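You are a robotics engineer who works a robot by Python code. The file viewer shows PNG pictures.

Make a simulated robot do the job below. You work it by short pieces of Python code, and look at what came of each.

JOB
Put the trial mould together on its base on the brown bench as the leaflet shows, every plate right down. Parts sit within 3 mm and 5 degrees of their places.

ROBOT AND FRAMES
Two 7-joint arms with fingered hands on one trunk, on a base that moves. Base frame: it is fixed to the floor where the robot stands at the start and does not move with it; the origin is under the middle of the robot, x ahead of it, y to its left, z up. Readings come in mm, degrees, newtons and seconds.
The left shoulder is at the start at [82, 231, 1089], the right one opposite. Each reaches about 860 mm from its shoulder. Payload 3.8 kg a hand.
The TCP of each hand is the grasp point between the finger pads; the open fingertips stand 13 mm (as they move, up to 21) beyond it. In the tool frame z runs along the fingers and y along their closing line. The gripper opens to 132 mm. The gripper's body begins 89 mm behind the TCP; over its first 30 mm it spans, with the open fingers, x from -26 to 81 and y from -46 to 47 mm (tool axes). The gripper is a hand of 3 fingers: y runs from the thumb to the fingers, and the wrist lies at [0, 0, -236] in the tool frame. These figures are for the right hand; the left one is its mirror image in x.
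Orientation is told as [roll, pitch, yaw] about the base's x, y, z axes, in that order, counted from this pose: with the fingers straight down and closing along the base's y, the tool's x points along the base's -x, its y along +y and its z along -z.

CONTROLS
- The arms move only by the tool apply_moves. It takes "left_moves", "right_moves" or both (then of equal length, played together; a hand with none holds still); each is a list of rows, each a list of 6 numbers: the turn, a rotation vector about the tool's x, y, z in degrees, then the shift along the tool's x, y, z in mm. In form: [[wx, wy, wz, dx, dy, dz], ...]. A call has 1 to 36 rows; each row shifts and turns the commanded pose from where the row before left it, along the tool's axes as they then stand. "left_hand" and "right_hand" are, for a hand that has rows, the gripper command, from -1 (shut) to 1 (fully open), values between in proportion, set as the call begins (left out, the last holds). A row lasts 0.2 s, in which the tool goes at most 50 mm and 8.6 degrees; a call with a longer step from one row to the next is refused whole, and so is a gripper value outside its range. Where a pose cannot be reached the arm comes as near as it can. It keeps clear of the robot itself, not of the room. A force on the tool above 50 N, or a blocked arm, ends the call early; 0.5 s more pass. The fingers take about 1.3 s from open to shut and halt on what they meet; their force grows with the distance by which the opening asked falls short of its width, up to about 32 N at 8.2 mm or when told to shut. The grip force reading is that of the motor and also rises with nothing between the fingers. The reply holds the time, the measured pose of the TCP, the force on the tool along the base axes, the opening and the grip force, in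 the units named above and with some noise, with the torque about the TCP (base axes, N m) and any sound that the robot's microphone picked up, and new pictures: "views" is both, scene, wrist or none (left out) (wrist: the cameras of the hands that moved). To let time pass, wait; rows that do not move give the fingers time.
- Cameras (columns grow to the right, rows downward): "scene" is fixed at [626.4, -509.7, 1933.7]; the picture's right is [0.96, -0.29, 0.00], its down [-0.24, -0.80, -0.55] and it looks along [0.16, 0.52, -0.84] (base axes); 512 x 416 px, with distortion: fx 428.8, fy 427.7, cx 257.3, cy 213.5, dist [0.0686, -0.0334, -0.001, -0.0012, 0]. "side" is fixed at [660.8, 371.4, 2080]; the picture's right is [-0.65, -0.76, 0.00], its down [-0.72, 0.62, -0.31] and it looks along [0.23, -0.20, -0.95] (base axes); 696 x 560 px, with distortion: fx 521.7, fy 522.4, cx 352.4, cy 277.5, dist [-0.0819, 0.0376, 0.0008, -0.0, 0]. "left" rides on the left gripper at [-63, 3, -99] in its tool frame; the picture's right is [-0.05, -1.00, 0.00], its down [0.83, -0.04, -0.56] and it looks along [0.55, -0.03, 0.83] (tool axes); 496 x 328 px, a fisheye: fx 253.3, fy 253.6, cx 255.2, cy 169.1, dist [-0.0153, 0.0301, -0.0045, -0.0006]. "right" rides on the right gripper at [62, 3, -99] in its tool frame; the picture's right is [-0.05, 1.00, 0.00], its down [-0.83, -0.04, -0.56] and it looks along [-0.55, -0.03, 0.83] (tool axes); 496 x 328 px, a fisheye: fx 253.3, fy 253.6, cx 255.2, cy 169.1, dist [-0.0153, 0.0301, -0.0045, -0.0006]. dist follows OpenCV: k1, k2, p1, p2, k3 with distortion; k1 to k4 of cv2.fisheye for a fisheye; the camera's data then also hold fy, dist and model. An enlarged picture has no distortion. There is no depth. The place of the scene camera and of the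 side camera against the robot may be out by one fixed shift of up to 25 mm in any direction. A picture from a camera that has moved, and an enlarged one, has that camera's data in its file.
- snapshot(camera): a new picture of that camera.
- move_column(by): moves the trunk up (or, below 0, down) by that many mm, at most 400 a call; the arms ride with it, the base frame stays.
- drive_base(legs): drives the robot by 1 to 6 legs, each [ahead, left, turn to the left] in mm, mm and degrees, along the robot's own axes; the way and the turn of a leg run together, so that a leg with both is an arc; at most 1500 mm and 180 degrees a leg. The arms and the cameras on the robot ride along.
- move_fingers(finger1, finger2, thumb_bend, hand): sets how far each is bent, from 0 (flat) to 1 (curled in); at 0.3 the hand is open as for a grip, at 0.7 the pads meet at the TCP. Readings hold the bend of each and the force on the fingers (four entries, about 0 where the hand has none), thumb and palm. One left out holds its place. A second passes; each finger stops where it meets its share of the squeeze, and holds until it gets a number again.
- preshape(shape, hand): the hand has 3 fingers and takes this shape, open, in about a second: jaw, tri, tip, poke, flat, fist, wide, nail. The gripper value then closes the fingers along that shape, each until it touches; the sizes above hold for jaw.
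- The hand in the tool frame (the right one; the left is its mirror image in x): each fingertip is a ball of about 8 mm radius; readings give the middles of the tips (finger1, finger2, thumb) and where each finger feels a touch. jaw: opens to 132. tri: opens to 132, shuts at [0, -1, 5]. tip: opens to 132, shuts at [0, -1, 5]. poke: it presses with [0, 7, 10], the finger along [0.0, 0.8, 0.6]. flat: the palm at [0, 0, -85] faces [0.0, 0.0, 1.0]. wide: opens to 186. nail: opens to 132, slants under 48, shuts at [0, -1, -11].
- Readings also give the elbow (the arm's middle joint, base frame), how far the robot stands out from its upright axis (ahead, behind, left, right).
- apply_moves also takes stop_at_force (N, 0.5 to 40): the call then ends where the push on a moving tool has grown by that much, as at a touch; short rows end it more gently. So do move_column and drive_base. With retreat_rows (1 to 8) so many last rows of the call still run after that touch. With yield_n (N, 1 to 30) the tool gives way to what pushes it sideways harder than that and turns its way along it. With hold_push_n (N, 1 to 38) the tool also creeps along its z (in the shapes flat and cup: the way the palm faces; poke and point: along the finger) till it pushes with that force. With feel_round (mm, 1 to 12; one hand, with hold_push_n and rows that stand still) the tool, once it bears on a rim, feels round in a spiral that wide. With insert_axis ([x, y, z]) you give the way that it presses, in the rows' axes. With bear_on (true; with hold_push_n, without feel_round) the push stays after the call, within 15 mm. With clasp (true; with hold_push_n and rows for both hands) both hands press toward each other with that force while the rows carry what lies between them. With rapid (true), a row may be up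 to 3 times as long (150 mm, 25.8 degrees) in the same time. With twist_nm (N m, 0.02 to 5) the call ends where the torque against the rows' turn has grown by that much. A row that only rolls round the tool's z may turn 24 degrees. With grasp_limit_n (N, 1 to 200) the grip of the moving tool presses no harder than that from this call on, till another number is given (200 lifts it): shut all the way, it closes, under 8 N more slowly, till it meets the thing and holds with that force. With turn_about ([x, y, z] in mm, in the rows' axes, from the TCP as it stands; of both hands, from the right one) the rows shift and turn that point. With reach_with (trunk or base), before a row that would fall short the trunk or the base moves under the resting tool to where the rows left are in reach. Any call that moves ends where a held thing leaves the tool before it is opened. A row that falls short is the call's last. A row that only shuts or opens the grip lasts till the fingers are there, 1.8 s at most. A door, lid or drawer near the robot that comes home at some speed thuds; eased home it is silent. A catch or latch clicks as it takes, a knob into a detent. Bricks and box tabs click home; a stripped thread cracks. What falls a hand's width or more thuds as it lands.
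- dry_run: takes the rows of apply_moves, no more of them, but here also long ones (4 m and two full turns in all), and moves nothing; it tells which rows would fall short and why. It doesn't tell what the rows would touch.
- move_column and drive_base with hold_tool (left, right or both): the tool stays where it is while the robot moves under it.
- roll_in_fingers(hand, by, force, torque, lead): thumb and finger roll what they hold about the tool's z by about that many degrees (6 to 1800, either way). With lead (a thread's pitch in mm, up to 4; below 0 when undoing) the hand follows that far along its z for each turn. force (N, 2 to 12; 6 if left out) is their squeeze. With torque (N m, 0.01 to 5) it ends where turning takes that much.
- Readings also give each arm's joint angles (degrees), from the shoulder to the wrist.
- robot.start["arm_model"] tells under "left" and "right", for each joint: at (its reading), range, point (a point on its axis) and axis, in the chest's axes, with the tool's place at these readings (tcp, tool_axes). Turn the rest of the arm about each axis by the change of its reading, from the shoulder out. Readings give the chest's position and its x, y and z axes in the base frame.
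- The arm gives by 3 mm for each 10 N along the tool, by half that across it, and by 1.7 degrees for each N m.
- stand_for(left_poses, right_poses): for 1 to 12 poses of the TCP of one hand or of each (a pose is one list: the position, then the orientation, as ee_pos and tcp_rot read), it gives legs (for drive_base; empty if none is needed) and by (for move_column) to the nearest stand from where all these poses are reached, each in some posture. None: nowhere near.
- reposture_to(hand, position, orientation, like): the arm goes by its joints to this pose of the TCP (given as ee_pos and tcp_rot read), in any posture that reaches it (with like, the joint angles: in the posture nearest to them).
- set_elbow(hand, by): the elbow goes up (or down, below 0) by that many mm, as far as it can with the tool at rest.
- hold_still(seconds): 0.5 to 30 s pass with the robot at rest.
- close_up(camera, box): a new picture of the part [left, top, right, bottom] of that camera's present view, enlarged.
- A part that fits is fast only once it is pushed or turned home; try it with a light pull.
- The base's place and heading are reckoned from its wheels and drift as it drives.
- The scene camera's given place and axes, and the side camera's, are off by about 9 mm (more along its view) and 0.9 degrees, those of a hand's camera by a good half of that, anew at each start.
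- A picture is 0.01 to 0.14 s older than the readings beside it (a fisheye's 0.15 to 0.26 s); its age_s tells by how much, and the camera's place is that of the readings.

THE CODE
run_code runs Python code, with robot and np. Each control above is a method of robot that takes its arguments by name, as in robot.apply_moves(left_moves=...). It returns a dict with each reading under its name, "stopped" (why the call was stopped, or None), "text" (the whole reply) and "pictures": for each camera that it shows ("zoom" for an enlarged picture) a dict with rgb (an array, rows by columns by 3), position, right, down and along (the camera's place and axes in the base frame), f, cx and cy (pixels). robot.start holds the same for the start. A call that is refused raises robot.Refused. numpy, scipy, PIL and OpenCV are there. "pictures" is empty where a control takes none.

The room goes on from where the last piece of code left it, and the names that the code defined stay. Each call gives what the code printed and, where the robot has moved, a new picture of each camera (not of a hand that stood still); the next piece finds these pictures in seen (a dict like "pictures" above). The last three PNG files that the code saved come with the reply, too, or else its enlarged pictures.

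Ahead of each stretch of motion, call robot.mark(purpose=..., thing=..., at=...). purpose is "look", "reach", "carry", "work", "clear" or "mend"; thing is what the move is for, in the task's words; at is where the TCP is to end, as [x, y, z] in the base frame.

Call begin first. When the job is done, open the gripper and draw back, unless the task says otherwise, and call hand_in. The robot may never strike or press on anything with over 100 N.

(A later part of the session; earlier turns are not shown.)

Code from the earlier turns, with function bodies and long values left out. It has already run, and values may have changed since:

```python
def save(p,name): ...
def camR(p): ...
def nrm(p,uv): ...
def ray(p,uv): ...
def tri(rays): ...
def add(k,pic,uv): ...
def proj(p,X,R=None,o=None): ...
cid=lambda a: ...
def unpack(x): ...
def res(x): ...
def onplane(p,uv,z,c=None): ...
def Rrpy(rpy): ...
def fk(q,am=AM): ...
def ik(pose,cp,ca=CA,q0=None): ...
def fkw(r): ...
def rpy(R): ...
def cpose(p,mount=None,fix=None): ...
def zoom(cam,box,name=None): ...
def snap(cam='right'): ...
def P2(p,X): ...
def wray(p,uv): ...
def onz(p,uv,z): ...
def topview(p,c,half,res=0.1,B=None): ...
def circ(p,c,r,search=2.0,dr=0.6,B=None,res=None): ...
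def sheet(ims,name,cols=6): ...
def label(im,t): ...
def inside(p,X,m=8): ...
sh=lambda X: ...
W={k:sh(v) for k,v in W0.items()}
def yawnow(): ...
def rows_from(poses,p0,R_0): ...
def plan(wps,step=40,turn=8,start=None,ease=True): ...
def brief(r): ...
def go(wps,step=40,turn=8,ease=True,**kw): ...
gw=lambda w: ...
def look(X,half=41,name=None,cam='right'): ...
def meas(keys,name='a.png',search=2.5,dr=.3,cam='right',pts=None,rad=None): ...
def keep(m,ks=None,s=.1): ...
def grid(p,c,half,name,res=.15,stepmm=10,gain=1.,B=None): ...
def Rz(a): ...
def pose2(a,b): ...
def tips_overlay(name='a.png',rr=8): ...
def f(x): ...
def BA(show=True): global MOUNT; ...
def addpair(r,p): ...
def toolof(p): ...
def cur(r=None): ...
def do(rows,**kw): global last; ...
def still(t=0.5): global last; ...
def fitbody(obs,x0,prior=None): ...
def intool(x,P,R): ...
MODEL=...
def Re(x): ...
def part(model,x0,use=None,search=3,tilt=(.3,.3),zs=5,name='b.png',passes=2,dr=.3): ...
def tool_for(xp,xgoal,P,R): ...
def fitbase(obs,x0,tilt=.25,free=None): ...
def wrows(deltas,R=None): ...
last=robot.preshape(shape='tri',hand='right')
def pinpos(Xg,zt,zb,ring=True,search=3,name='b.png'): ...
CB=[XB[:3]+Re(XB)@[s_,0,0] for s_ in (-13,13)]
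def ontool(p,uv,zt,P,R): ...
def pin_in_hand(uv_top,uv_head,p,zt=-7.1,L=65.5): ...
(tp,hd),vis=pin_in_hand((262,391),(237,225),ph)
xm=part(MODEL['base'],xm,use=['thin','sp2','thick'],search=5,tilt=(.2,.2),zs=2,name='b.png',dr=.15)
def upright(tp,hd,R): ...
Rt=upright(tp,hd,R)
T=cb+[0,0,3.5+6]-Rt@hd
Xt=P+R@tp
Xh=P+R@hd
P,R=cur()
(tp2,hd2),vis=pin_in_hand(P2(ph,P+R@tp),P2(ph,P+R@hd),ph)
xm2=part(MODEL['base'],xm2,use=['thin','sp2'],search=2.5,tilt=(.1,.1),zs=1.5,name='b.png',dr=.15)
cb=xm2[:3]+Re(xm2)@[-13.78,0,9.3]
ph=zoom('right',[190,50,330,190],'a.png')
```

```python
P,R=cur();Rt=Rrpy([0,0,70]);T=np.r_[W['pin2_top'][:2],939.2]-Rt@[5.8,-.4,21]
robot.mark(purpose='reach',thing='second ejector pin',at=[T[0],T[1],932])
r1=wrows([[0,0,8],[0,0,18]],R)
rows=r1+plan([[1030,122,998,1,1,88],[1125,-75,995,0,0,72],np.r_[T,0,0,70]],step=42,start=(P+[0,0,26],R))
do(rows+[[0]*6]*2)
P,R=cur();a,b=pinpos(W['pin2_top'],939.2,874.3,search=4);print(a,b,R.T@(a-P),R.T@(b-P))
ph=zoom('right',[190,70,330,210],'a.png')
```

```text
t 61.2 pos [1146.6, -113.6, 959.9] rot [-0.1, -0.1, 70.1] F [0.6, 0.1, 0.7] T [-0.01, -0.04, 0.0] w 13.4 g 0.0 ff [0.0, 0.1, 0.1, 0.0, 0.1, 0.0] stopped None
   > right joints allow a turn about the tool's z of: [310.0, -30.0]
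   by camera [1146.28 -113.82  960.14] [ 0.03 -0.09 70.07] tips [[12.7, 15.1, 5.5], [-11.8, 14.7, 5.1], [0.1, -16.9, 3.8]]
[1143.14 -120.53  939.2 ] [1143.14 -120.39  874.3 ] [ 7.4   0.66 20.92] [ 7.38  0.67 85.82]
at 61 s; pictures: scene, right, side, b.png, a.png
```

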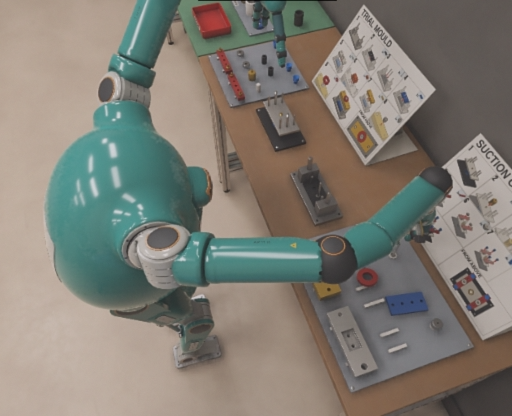

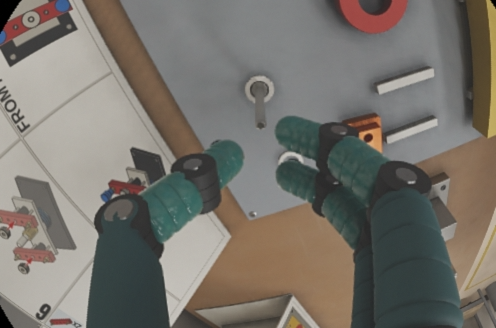

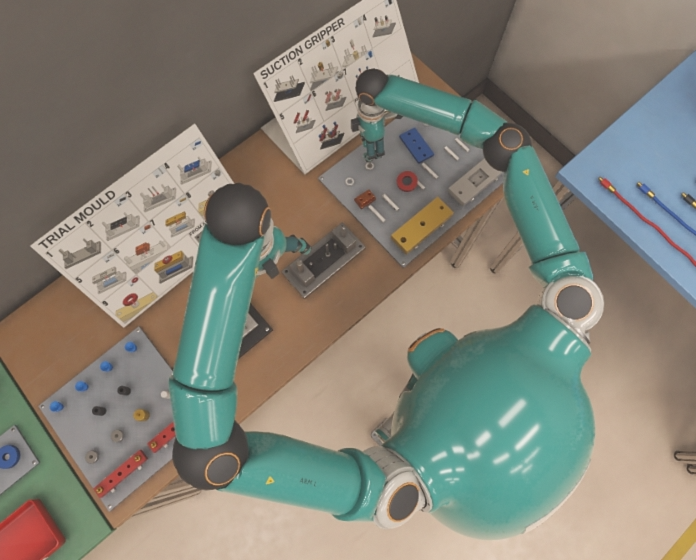

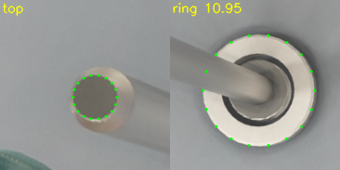

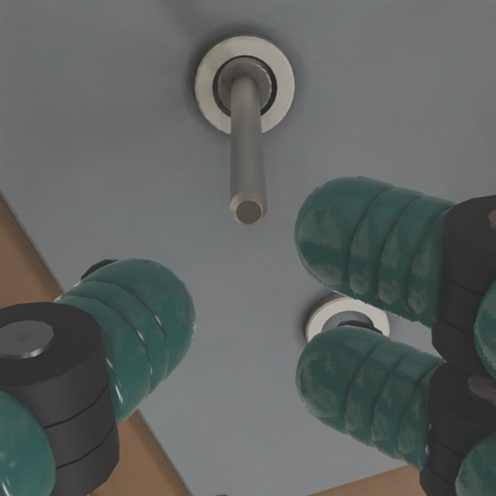

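```python
do([[0,0,0,2.0,-.25,9],[0,0,0,0,0,11],[0,0,0,0,0,8]])
do([[0]*6]*3,right_hand=-1,grasp_limit_n=4);print(last['right_bend'],last.get('right_touch'))
ph=zoom('right',[190,70,330,210],'b.png')
ff=last['right_finger forces']
if ff[0]>1.5 and ff[4]>1.5:
    robot.mark(purpose='carry',thing='second ejector pin',at=[CB[1][0],CB[1][1]+6,946])
    P,R=cur();T=np.r_[CB[1][:2],982]-Rrpy([0,0,70])@[4,0,0]
    rows=wrows([[0,0,4],[0,0,8],[0,0,12]],R)+plan([[1135,-80,992,0,0,70],[1075,130,997,0,0,70],np.r_[T,0,0,70]],step=35,start=(P+[0,0,24],R))
    do(rows+[[0]*6]*2);print(last['right_bend'],last.get('right_touch'))
    ph=zoom('right',[190,50,330,190],'a.png')
```

```text
t 62.3 pos [1145.2, -115.9, 932.0] rot [-0.2, -0.2, 70.1] F [-0.1, -0.4, 0.3] T [0.02, -0.04, 0.0] w 13.4 g 0.0 ff [0.1, 0.0, 0.1, 0.1, 0.0, 0.0] stopped None
   > right joints allow a turn about the tool's z of: [310.0, -40.0]
   by camera [1144.66 -117.37  932.85] [-0.09 -0.1  70.1 ] tips [[12.7, 15.1, 5.5], [-11.8, 14.7, 5.1], [0.1, -16.9, 3.8]]
t 63.4 pos [1145.2, -115.8, 931.9] rot [-0.2, -0.1, 70.1] F [-0.2, 0.3, 0.4] T [0.01, -0.02, -0.01] w 0.0 g 3.8 ff [0.1, 0.0, 0.1, 0.0, 0.0, 0.0] stopped None
   > right joints allow a turn about the tool's z of: [310.0, -40.0]
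   by camera [1144.64 -117.3   932.83] [-0.09 -0.08 70.1 ] tips [[11.8, 3.1, 4.8], [-11.2, 4.9, 4.5], [0.6, -4.2, 3.9]]
[0.72, 0.71, 0.7] None
at 63 s; pictures: scene, right, side, b.png
```

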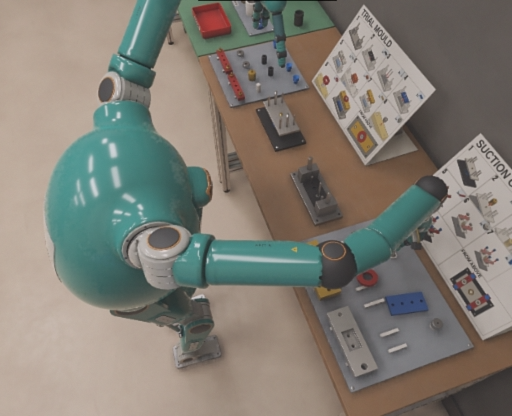

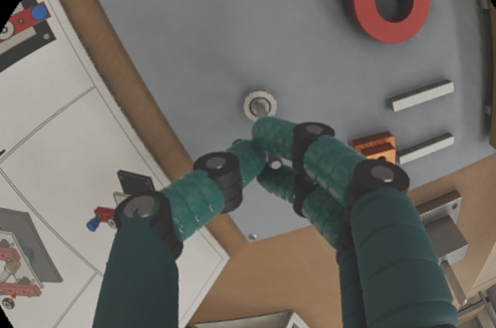

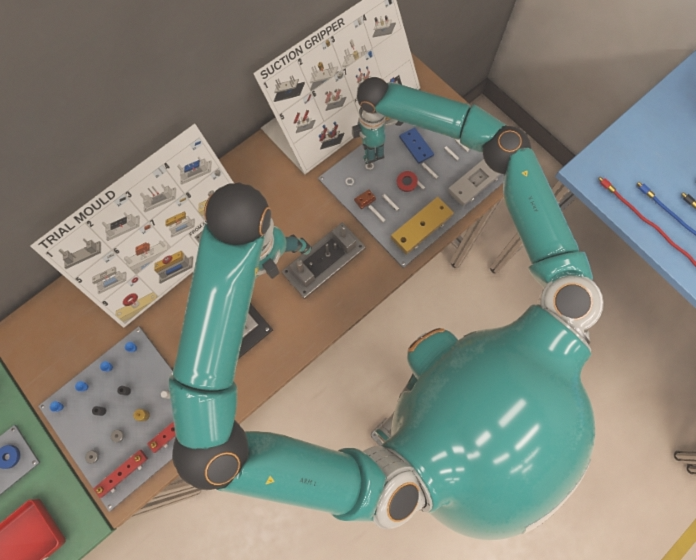

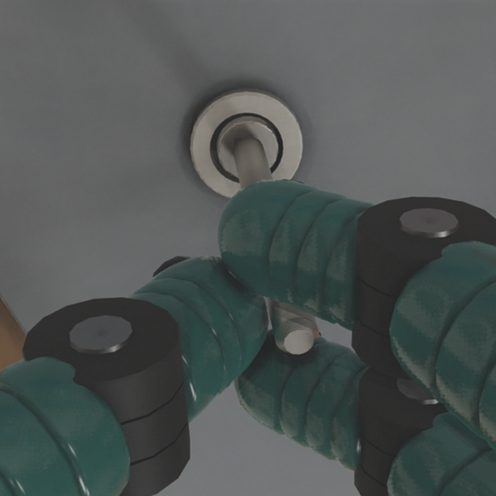

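```python
robot.mark(purpose='mend',thing='second ejector pin',at=[1145,-116,932])
do([[0]*6]*3,right_hand=gw(14))
ph=zoom('right',[190,70,330,210],'a.png')
P,R=cur();a,b=pinpos(P+R@[5.4,.9,0],P[2]+7.1,P[2]-57.8,search=3);print(a,b,R.T@(a-P),R.T@(b-P))
```

```text
t 64.8 pos [1145.2, -115.9, 932.0] rot [-0.2, -0.1, 70.1] F [0.0, 0.1, -0.2] T [-0.01, -0.01, -0.02] w 12.4 g 0.1 ff [0.0, 0.1, 0.1, 0.0, 0.0, 0.0] stopped None
   > right joints allow a turn about the tool's z of: [310.0, -40.0]
   by camera [1144.65 -117.3   932.83] [-0.09 -0.08 70.1 ] tips [[11.9, 15.3, 5.3], [-11.8, 15.0, 4.3], [-0.2, -16.2, 4.2]]
[1142.72 -121.24  939.93] [1142.78 -120.87  875.03] [ 4.35  0.47 -7.11] [ 4.08  0.63 57.79]
at 65 s; pictures: scene, right, side, a.png, b.png
```

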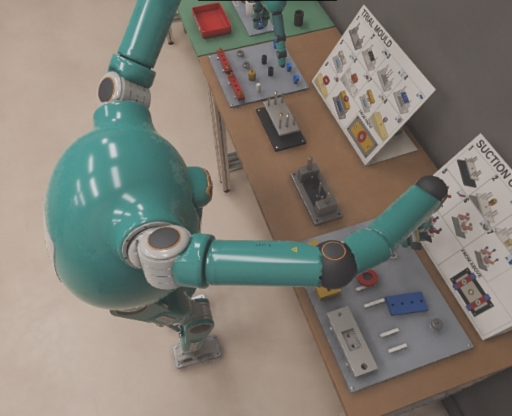

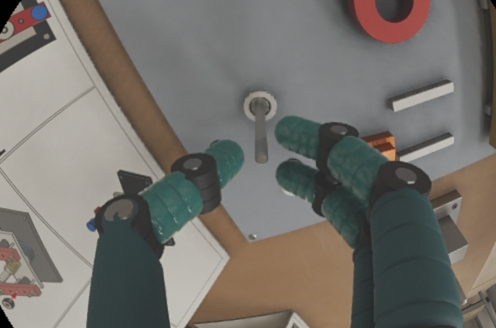

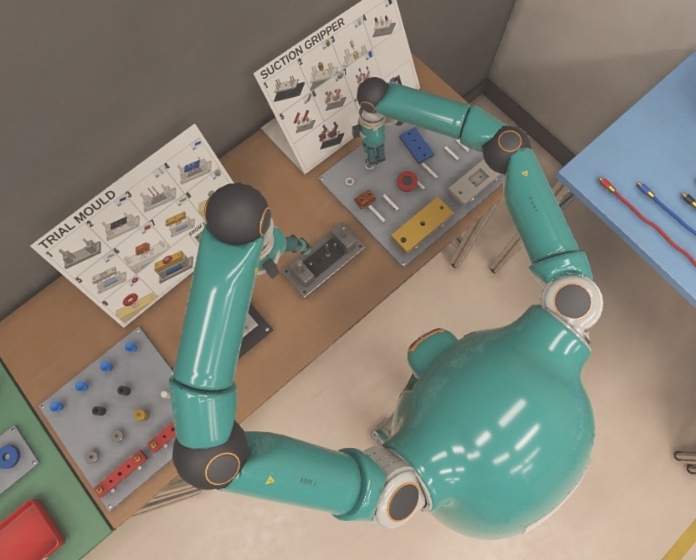

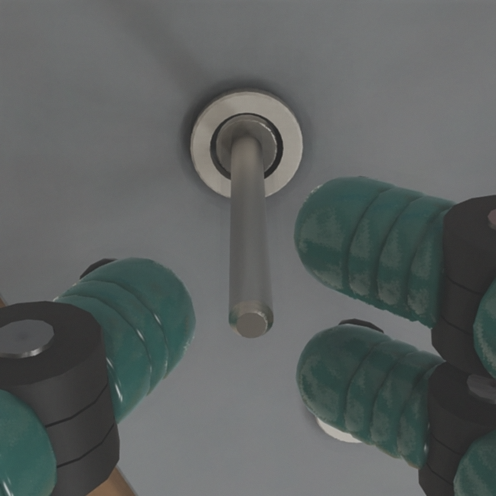

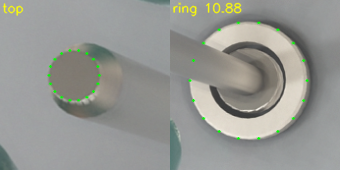

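```python
do([[0,0,0,-2.3,.45,0],[0]*6])
P,R=cur();a,b=pinpos(P+R@[6.5,0,0],P[2]+7.1,P[2]-57.8,search=2.5);ta=R.T@(a-P);print(ta,R.T@(b-P))
if 5.9<ta[0]<7.3 and abs(ta[1])<.7:
    do([[0]*6]*3,right_hand=-1,grasp_limit_n=4);print(last['right_bend'],last.get('right_touch'))
ph=zoom('right',[190,70,330,210],'a.png')
```

```text
t 65.3 pos [1146.5, -114.4, 932.7] rot [-0.2, -0.1, 70.1] F [-0.5, 0.6, 0.0] T [-0.02, -0.01, -0.01] w 12.4 g 0.0 ff [0.0, 0.0, 0.0, 0.0, 0.1, 0.0] stopped None
   > right joints allow a turn about the tool's z of: [310.0, -40.0]
   by camera [1145.51 -115.15  932.46] [-0.14 -0.01 70.07] tips [[11.9, 15.3, 5.3], [-11.8, 15.0, 4.3], [-0.2, -16.2, 4.2]]
[ 5.07  0.37 -7.1 ] [ 4.79  0.53 57.8 ]
at 65 s; pictures: scene, side, b.png, a.png
```

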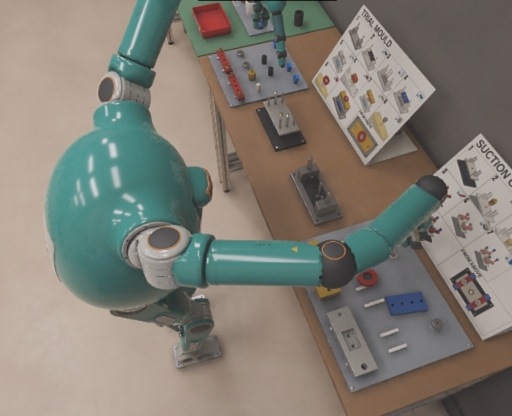

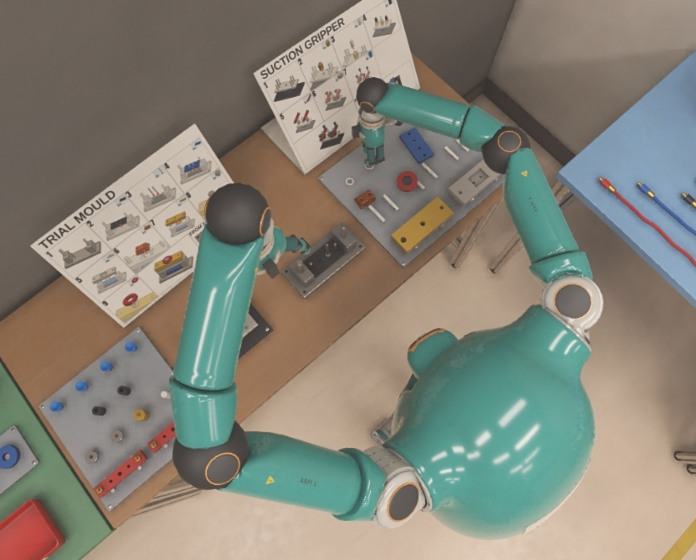

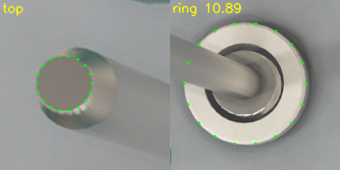

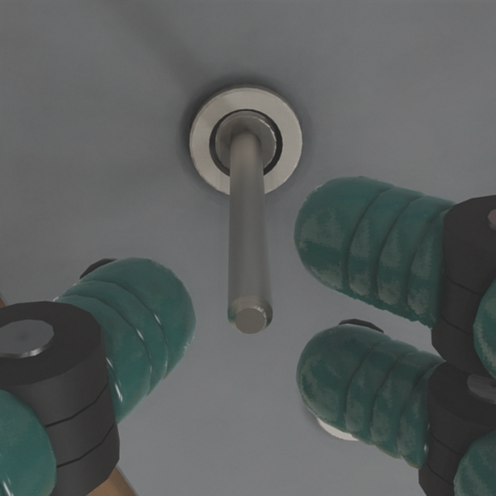

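```python
still()
P,R=cur();a,b=pinpos(P+R@[6.5,0,0],P[2]+7.1,P[2]-57.8,search=2.5);ta=R.T@(a-P);print(ta,R.T@(b-P))
if 5.9<ta[0]<7.3 and abs(ta[1])<.7:
    do([[0]*6]*4,right_hand=-1,grasp_limit_n=4);print(last['right_bend'],last.get('right_touch'))
ph=zoom('right',[190,70,330,210],'a.png')
```

```text
t 65.8 pos [1146.5, -114.3, 932.8] rot [-0.2, -0.1, 70.1] F [-0.5, 0.7, 0.5] T [-0.03, -0.01, 0.03] w 12.4 g 0.0 ff [0.1, 0.0, 0.0, 0.0, 0.1, 0.1] stopped None
   by camera [1145.54 -115.14  932.57] [-0.15 -0.03 70.07] tips [[11.9, 15.3, 5.3], [-11.8, 15.0, 4.3], [-0.2, -16.2, 4.2]]
[ 6.37  0.37 -7.1 ] [ 6.03  0.54 57.8 ]
t 67.4 pos [1146.5, -114.4, 932.7] rot [-0.2, -0.1, 70.1] F [0.1, 0.5, -0.4] T [0.0, 0.0, 0.02] w 0.0 g 2.8 ff [3.3, 0.0, 0.0, 0.1, 3.5, 0.1] stopped None
   > right joints allow a turn about the tool's z of: [310.0, -40.0]
   by camera [1145.51 -115.14  932.46] [-0.14 -0.02 70.07] tips [[12.4, 7.5, 6.2], [-11.6, 3.8, 4.1], [0.4, -7.1, 4.4]]
[0.7, 0.72, 0.7] [[5.5, 4.2, 5.9], None, [2.3, -0.2, 3.2]]
at 67 s; pictures: scene, right, side, b.png, a.png
```

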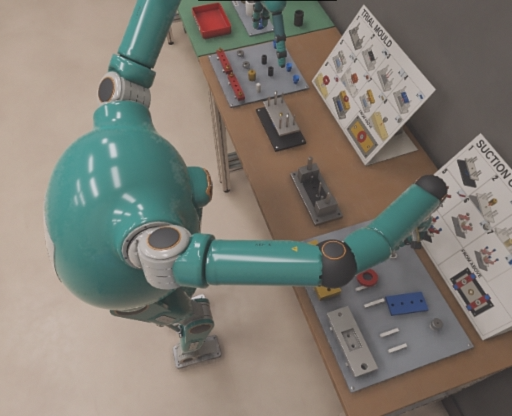

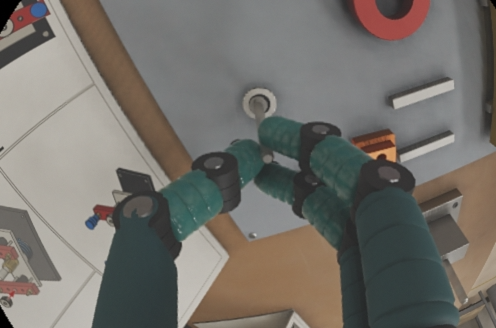

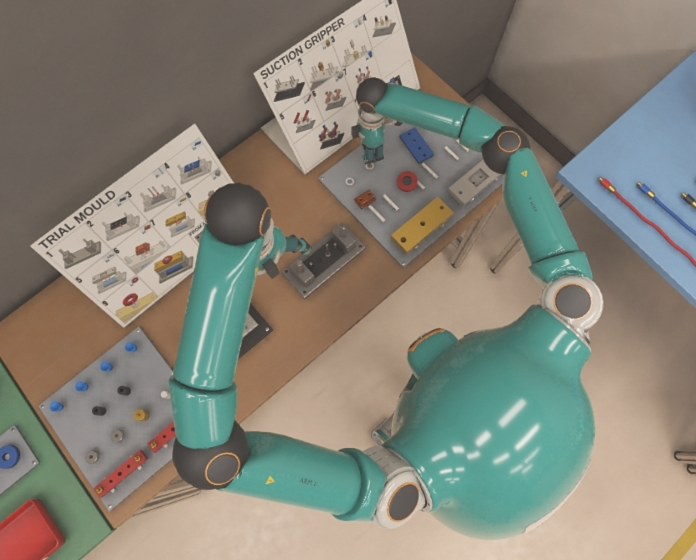

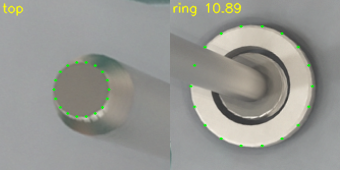

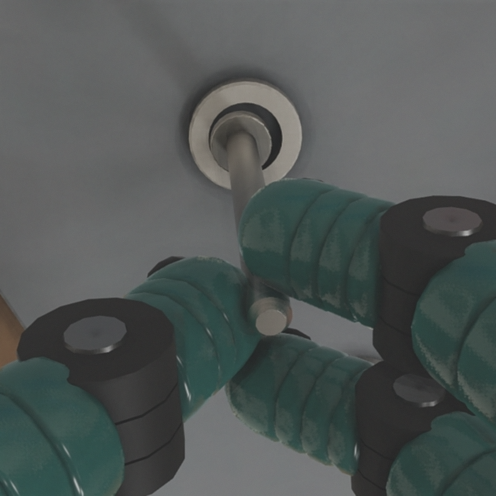

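```python
P,R=cur();(tpa,hda),vis=pin_in_hand((271,321),(240,141),ph);print(tpa,hda)
do(wrows([[0,0,2]],R)+[[0]*6]*5);print(last['right_bend'],last.get('right_touch'))
ph=zoom('right',[190,70,330,210],'a.png');(tp,hd),vis2=pin_in_hand((271,321),(240,141),ph);print(tp,hd);sheet(vis+vis2,'b.png',4)
```

```text
[ 4.71  3.09 -7.1 ] [ 4.59 -0.59 58.4 ]
t 68.7 pos [1147.1, -114.3, 934.3] rot [-0.2, -0.1, 70.1] F [0.0, -0.4, -0.1] T [-0.03, 0.0, 0.0] w 0.0 g 3.1 ff [3.1, 0.1, 0.0, 0.1, 3.4, 0.1] stopped None
   > right joints allow a turn about the tool's z of: [310.0, -40.0]
   by camera [1144.81 -114.68  933.82] [-0.07  0.02 70.04] tips [[12.4, 7.5, 6.2], [-11.6, 3.8, 4.1], [0.4, -7.1, 4.4]]
[0.7, 0.72, 0.7] [[6.0, 4.0, 5.9], None, [0.9, 0.0, 4.1]]
[ 4.62  2.98 -7.1 ] [ 4.98 -0.43 58.4 ]
at 69 s; pictures: scene, side, a.png, b.png
```

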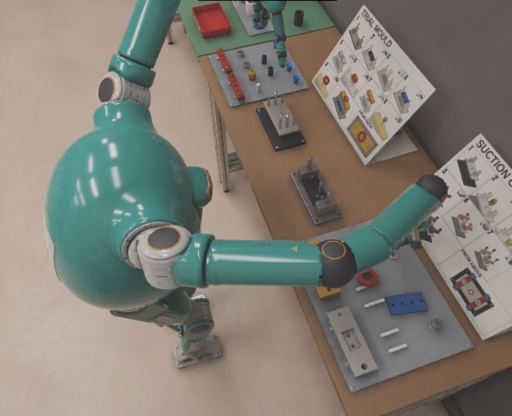

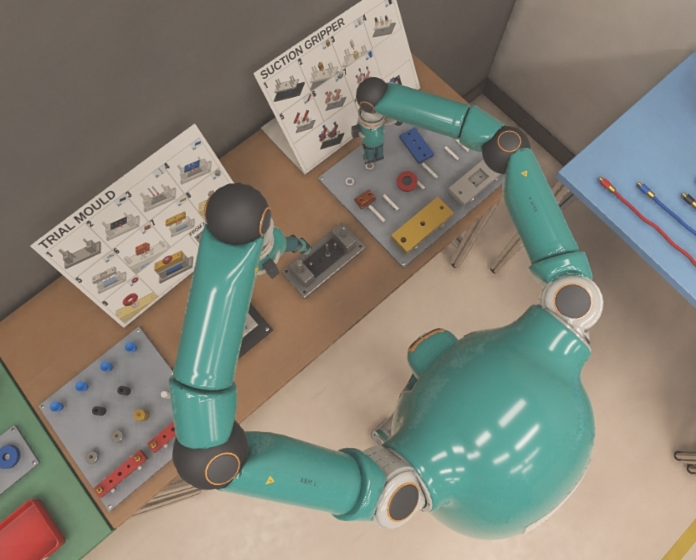

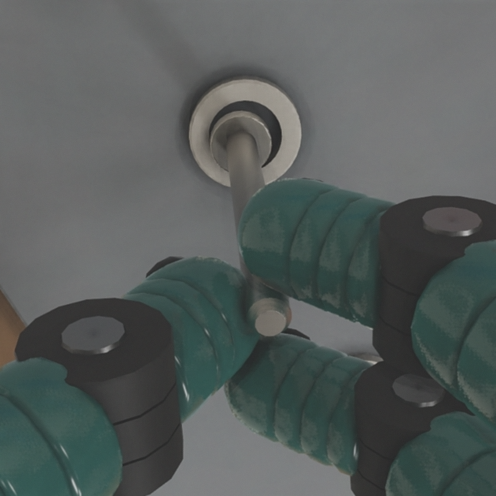

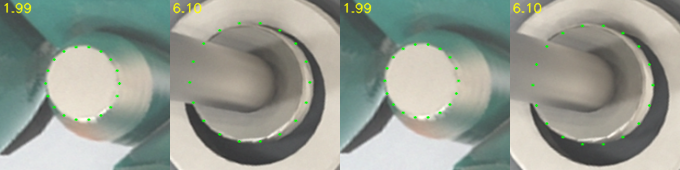

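```python
robot.mark(purpose='carry',thing='second ejector pin',at=[CB[1][0],CB[1][1]+6,946])
hd=np.array([4.3,-.7,58.4])
P,R=cur();Rt=upright(tp,hd,Rrpy([0,0,70]));a=rpy(Rt);T=np.r_[CB[1][:2],922]-Rt@hd;print(T,a)
rows=wrows([[0,0,4],[0,0,8],[0,0,12]],R)+plan([[1135,-80,992,0,0,70],np.r_[1078,140,997,a],np.r_[T,a]],step=35,start=(P+[0,0,24],R))
do(rows+[[0]*6]*3);print(last['right_bend'],last.get('right_touch'))
ph=zoom('right',[190,50,330,190],'a.png')
```

```text
[1023.46  152.96  980.33] [ 3.21  0.28 70.01]
t 72.2 pos [1023.5, 152.7, 981.3] rot [3.2, 0.5, 70.1] F [-0.2, -0.1, -0.9] T [0.0, -0.03, 0.01] w 0.0 g 3.7 ff [0.0, 0.0, 0.0, 0.0, 0.0, 0.1] stopped None
   > right joints allow a turn about the tool's z of: [290.0, -70.0]
   by camera [1023.33  151.77  981.74] [ 3.26  0.36 69.83] tips [[11.9, 4.2, 5.9], [-11.0, 5.2, 3.9], [0.2, -4.3, 3.9]]
[0.71, 0.71, 0.7] None
at 72 s; pictures: scene, right, side, a.png
```

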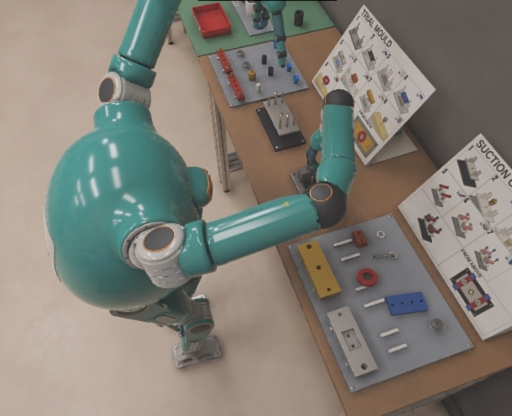

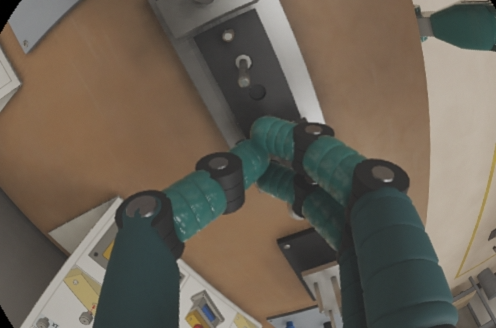

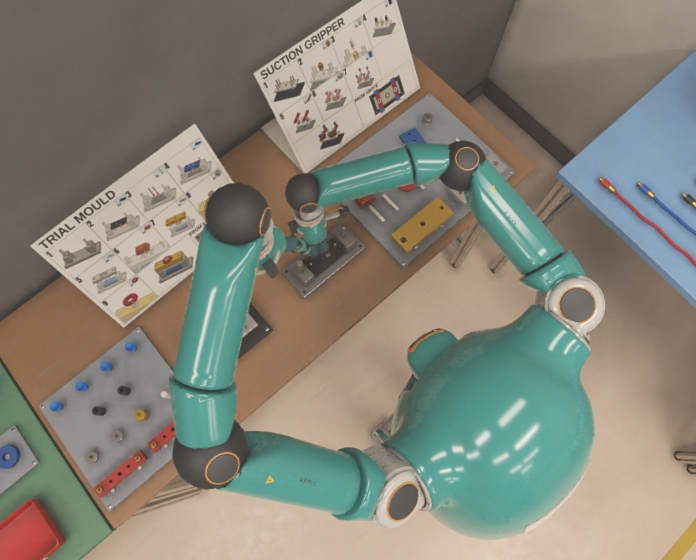

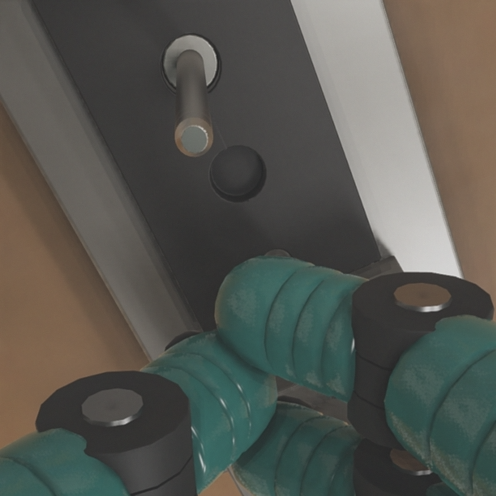

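```python
ps=zoom('side',[335,135,415,215],'a.png');pc=zoom('scene',[355,225,420,290],'b.png')
```

```text
at 72 s; pictures: a.png, b.png
```

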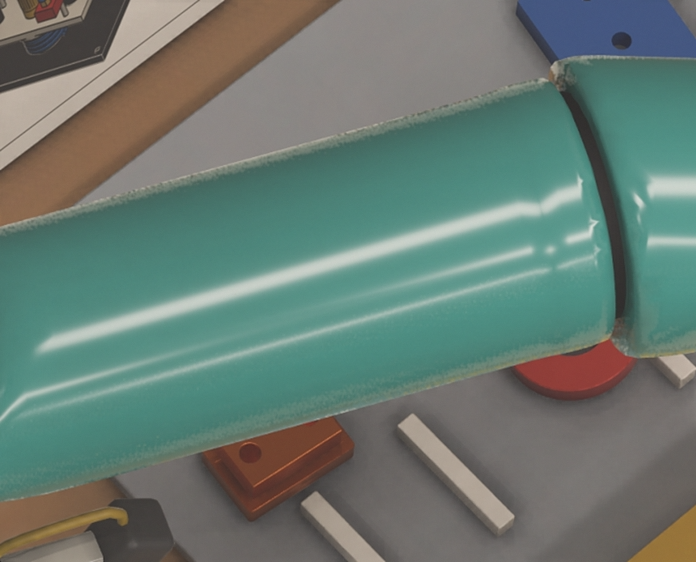

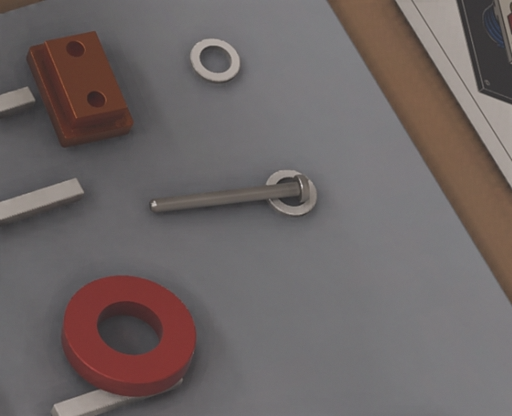

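```python
Hd=onz(pc,(306,189),877);Tp=onz(pc,(153,205),873.2);print(Hd,Tp,np.linalg.norm(Hd-Tp))
u=(Tp-Hd)/np.linalg.norm(Tp-Hd);psi=np.degrees(np.arctan2(-u[1],-u[0]));print(psi)
CA=np.array(last['chest axes']).T;CP=np.array(last['chest position'])
def Rhor(beta,down=0):
    z=np.array([np.cos(np.radians(beta))*np.cos(np.radians(down)),np.sin(np.radians(beta))*np.cos(np.radians(down)),-np.sin(np.radians(down))]);y=np.cross(z,[0,0,1.]);y/=np.linalg.norm(y);return np.c_[np.cross(y,z),y,z]
def ikR(p,R,q0): return ik(np.r_[p,rpy(R)],CP,CA,q0)
import warnings;warnings.filterwarnings('ignore')
for beta in (0,20,40,60):
    q=np.array(last['right_joint angles'],float)
    q,e,m_=ikR([1000,-250,1000],Rrpy([0,0,-13]),q)
    for yw in np.linspace(-13,beta-180,8): q,e,m_=ikR([1000,-250,1000],Rrpy([0,0,yw]),q)
    for d in np.linspace(90,0,12): q,e,m_=ikR([929+d*.7,-301+d*.5,936+d*.7],Rhor(beta,min(d,89.9)),q)
    pts=[CA@t+CP for t in fk(q)[2]];print(beta,q,round(e,1),round(m_),'elbow',pts[3],'wrist',pts[5])
```

```text
[1149.66 -121.55  877.  ] [1084.84 -106.54  873.2 ] 66.63523633590252
-13.039198350233889
0 [ 131.67  147.   -147.    133.5    -9.91  -12.8   172.  ] 79.0 0 elbow [ 430.74 -385.21 1149.2 ] wrist [ 707.27 -326.76 1051.36]
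20 [  63.81  106.04 -117.02  114.73   84.56   69.48   84.44] 0.0 29 elbow [ 610.46 -414.6  1217.24] wrist [ 706.86 -381.87  935.99]
40 [ 139.39  147.   -147.    109.1   164.    -39.99   -9.85] 70.1 0 elbow [ 445.63 -389.13 1131.29] wrist [ 724.89 -440.91 1037.54]
60 [ 148.52  147.   -147.     99.85  154.82  -59.68   -4.86] 89.8 0 elbow [ 466.2  -392.71 1112.74] wrist [ 746.75 -475.92 1050.9 ]
at 72 s; pictures: none, as the robot has not moved
```

```python
G=Hd+u*(44-1.7);robot.mark(purpose='mend',thing='second ejector pin',at=[G[0],G[1],875])
rows=plan([[1050,130,995,2,0,60],[1100,-50,985,0,0,10],[G[0],G[1],935,0,0,psi]],step=42)
do(rows,right_hand=gw(60))
last=robot.preshape(shape='nail',hand='right');brief(last);print(last['right_fingertips'])
do([[0,0,0,0,0,10],[0,0,0,0,0,10],[0,0,0,0,0,5]]+[[0]*6]*3,right_hand=gw(16));print(last['right_bend'])
ph=zoom('right',[150,30,380,230],'a.png');ps=zoom('side',[335,135,415,215],'b.png');pc=zoom('scene',[355,205,440,290],'c.png')
```

```text
t 75.1 pos [1110.9, -110.2, 933.9] rot [0.0, 0.0, -13.0] F [-0.2, 0.1, 0.5] T [-0.03, -0.02, 0.01] w 59.3 g 0.0 ff [0.0, 0.0, 0.0, 0.0, 0.0, 0.1] stopped None
   > right joints allow a turn about the tool's z of: [220.0, -130.0]
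   by camera [1110.71 -109.52  934.7 ] [  0.09   0.03 -13.16] tips [[11.4, 39.0, 5.5], [-11.9, 37.7, 5.4], [0.1, -39.2, 4.8]]
t 76.0 pos [1110.5, -109.7, 935.3] rot [-0.1, 0.0, -13.0] F [0.0, 0.5, 0.0] T [0.01, 0.04, 0.02] w 131.6 g 0.0 ff [0.1, 0.0, 0.1, 0.1, 0.1, 0.0] stopped None
[[11.7, 73.4, 5.9], [-12.2, 73.4, 6.5], [0.3, -74.0, 4.7]]
t 77.7 pos [1110.0, -109.7, 908.9] rot [-0.1, 0.0, -13.0] F [0.1, -0.6, -0.2] T [-0.02, 0.01, -0.01] w 40.7 g 0.1 ff [0.0, 0.0, 0.0, 0.0, 0.0, 0.0] stopped None
   > right joints allow a turn about the tool's z of: [220.0, -130.0]
   by camera [1109.49 -109.37  909.29] [  0.02  -0.05 -12.98] tips [[12.5, 20.2, -10.7], [-12.0, 20.1, -11.0], [-0.1, -32.0, -9.9]]
[0.68, 0.68, 0.42]
at 78 s; pictures: scene, right, side, a.png, b.png, c.png
```

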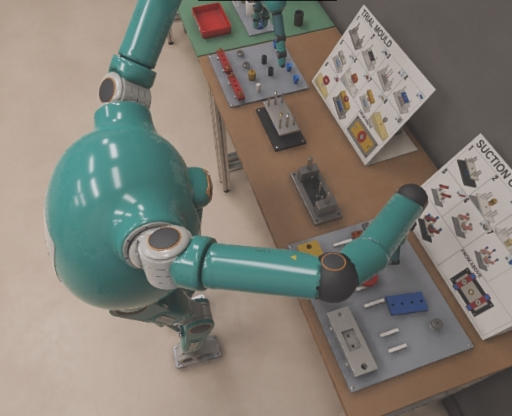

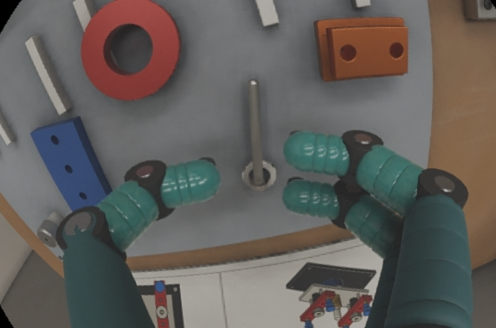

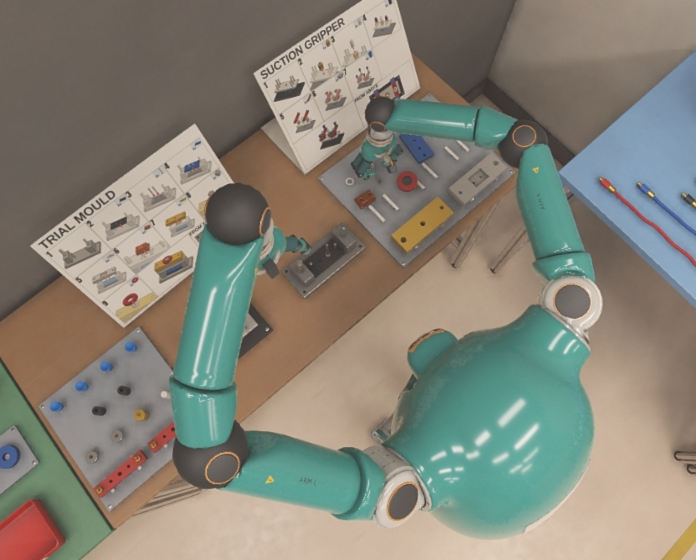

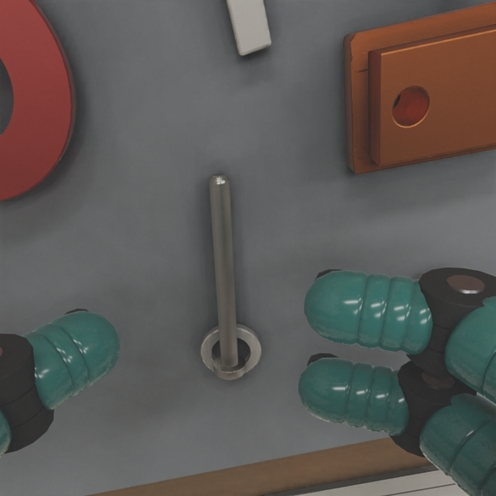

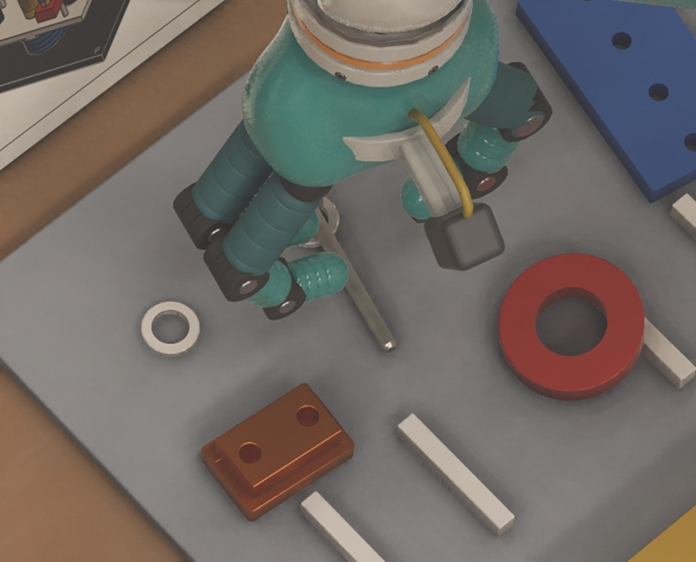

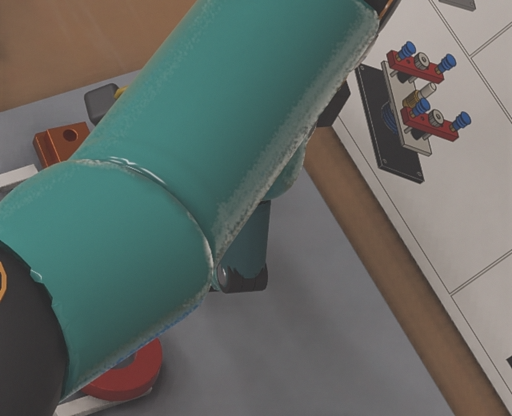

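```python
still();print(last['right_bend'])
ph=zoom('right',[180,60,340,220],'a.png');ps=zoom('side',[345,145,395,195],'b.png')
```

```text
t 78.7 pos [1110.0, -109.7, 909.0] rot [-0.1, 0.0, -13.0] F [0.4, 0.5, 0.1] T [-0.04, 0.01, 0.02] w 17.6 g 0.0 ff [0.1, 0.0, 0.0, 0.0, 0.1, 0.0] stopped None
   by camera [1109.6  -109.38  909.4 ] [  0.02  -0.06 -12.98] tips [[12.4, 15.4, -11.2], [-12.3, 15.0, -10.9], [-0.8, -19.2, -12.4]]
[0.71, 0.71, 0.53]
at 79 s; pictures: scene, right, side, a.png, b.png
```

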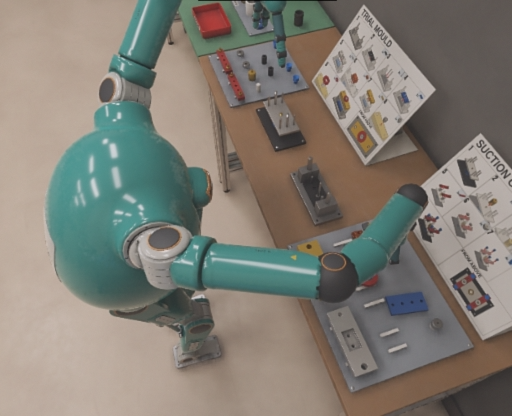

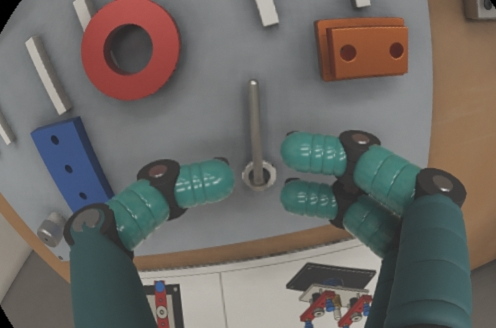

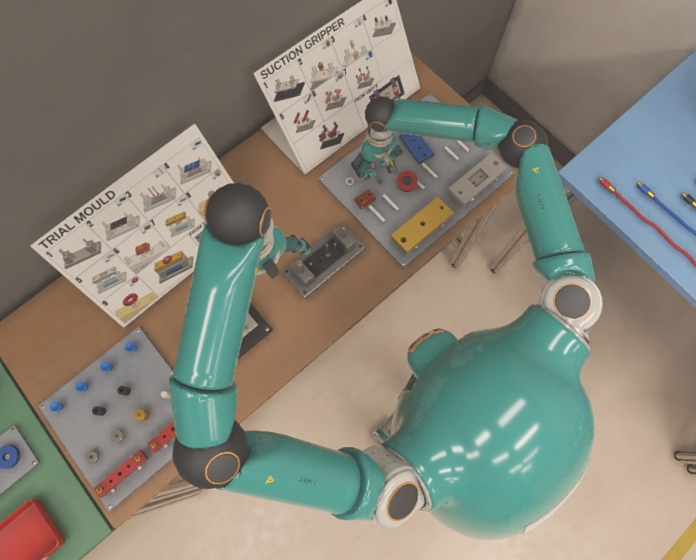

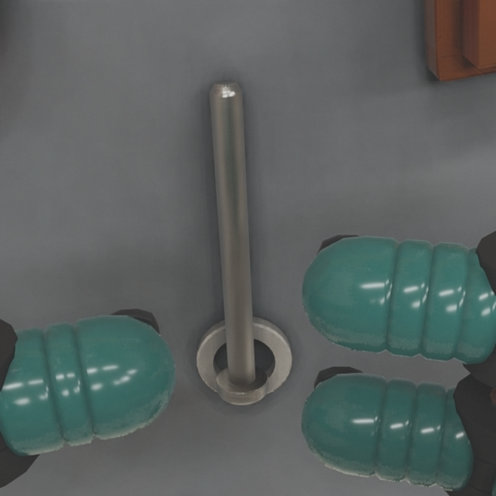

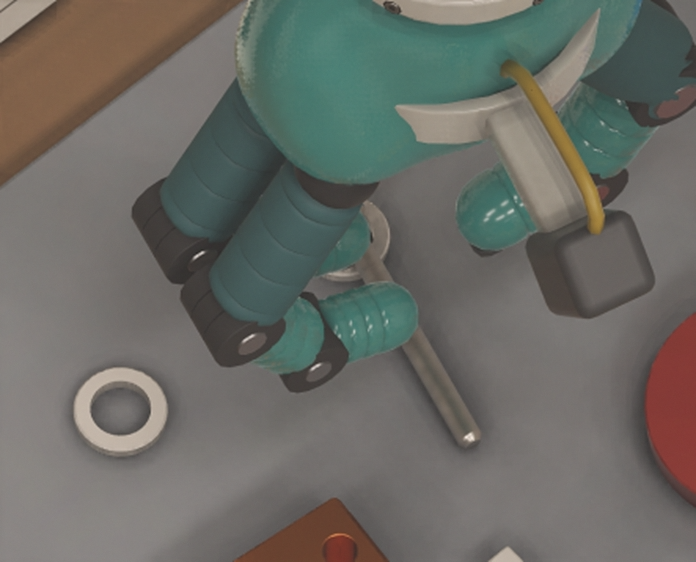

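```python
P,R=cur();a=R.T@(onz(ph,(226,88),873.2)-P);b=R.T@(onz(ph,(241,383),877.5)-P);print(a,b,np.degrees(np.arctan2(a[1]-b[1],a[0]-b[0])))
ymid=a[1]+(b[1]-a[1])*(a[0]-2)/(a[0]-b[0]);dx=a[0]-22;print(ymid,dx)
do([[0,0,0,dx*.5,(ymid+1)*.5,14],[0,0,0,dx*.5,(ymid+1)*.5,14]])
do([[0,0,0,0,0,3]]*3+[[0,0,0,0,0,2]]*3,stop_at_force=3);print(last.get('right_touch'))
ph=zoom('right',[180,60,340,220],'a.png');ps=zoom('side',[345,145,395,195],'b.png')
```

```text
[26.82 -2.43 36.17] [-38.22  -2.16  31.94] -0.2438338154168249
-2.326444697179786 4.821087296084293
t 79.5 pos [1105.7, -108.8, 881.5] rot [-0.1, 0.1, -13.0] F [-0.1, -0.1, -1.0] T [0.02, -0.03, -0.01] w 16.3 g 0.0 ff [0.0, 0.0, 0.1, 0.1, 0.0, 0.0] stopped None
   > right joints allow a turn about the tool's z of: [220.0, -130.0]
   by camera [1103.99 -109.23  881.39] [ -0.04   0.05 -12.98] tips [[11.8, 15.7, -11.4], [-12.0, 15.8, -11.8], [0.1, -16.4, -11.9]]
t 81.2 pos [1105.7, -109.5, 866.5] rot [-0.1, 0.0, -13.0] F [0.4, 0.2, 0.6] T [0.03, 0.03, 0.06] w 16.3 g 0.2 ff [0.1, 0.0, 0.0, 0.0, 0.0, 0.0] stopped None
   > right joints allow a turn about the tool's z of: [220.0, -130.0]
   by camera [1105.51 -109.88  866.69] [ -0.01   0.05 -12.97] tips [[11.8, 15.7, -11.4], [-12.0, 15.8, -11.8], [0.1, -16.4, -11.9]]
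None
at 81 s; pictures: scene, right, side, a.png, b.png
```

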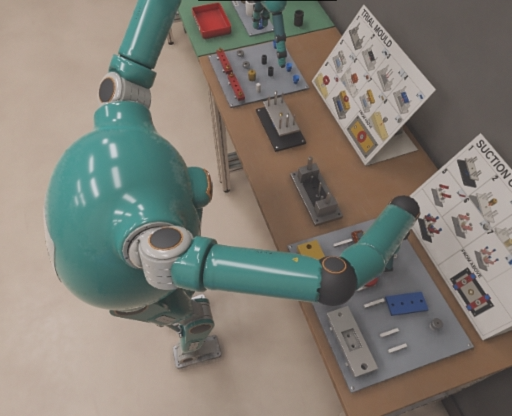

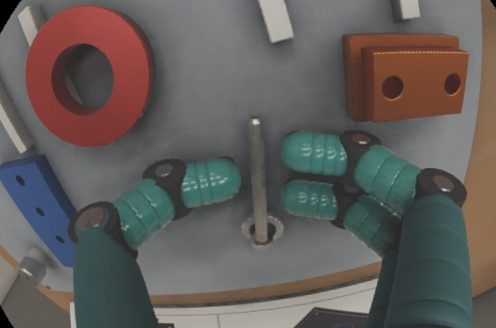

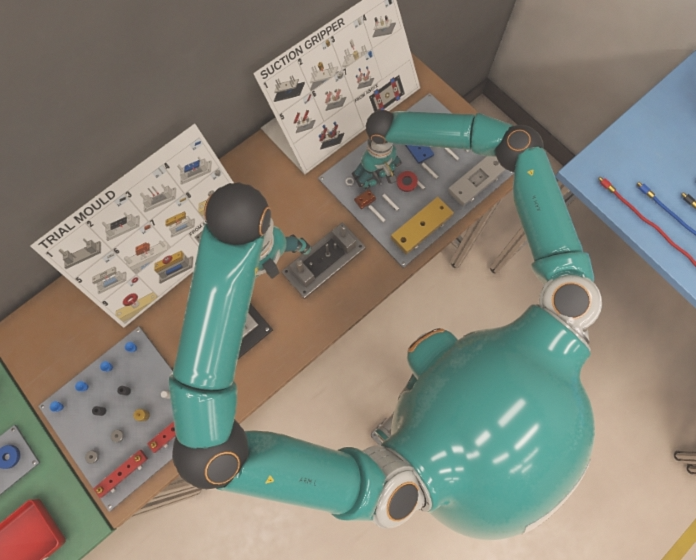

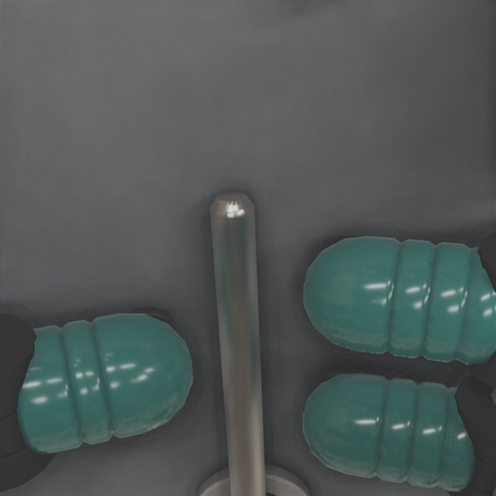

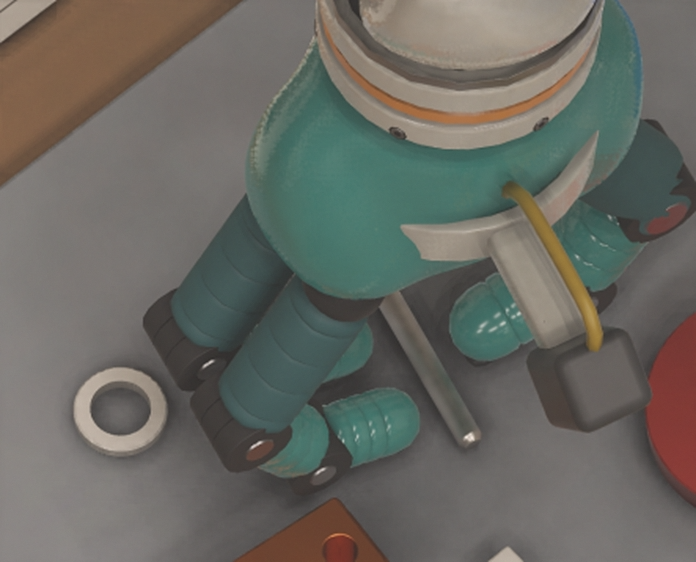

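```python
do([[0]*6]*3,hold_push_n=3);print(last.get('right_touch'))
do([[0]*6]*5,right_hand=-1,grasp_limit_n=5,hold_push_n=3);print(last.get('right_touch'),last['right_bend'])
ph=zoom('right',[180,90,340,260],'a.png');ps=zoom('side',[345,145,395,195],'b.png')
```

```text
t 82.0 pos [1106.4, -110.5, 864.8] rot [-0.1, 0.0, -13.0] F [-0.4, -0.4, 4.1] T [-0.03, 0.02, 0.03] w 16.6 g 0.1 ff [1.0, 0.5, 0.0, 0.1, 2.8, 0.0] stopped None
   > right joints allow a turn about the tool's z of: [220.0, -130.0]
   by camera [1105.73 -110.    865.48] [  0.01  -0.04 -13.07] tips [[11.8, 15.7, -11.4], [-12.0, 15.8, -11.8], [0.1, -16.4, -11.9]]
[[11.8, 16.2, -3.3], [-12.1, 15.8, -3.0], [-0.2, -17.3, -3.4]]
t 83.4 pos [1107.0, -110.2, 865.7] rot [0.0, 0.0, -13.0] F [0.7, 0.5, 2.0] T [-0.02, 0.0, 0.04] w 2.7 g 4.8 ff [2.1, 2.5, 0.0, 0.0, 3.0, 0.0] stopped None
   > right joints allow a turn about the tool's z of: [220.0, -130.0]
   by camera [1105.85 -109.38  865.17] [  0.05  -0.03 -13.03] tips [[11.7, 7.8, -11.3], [-12.5, 7.9, -11.0], [0.5, -9.1, -12.4]]
[[11.3, 2.4, -8.3], [-11.3, 4.1, -7.4], [0.5, -4.4, -10.3]] [0.75, 0.74, 0.89]
at 83 s; pictures: scene, right, side, a.png, b.png
```

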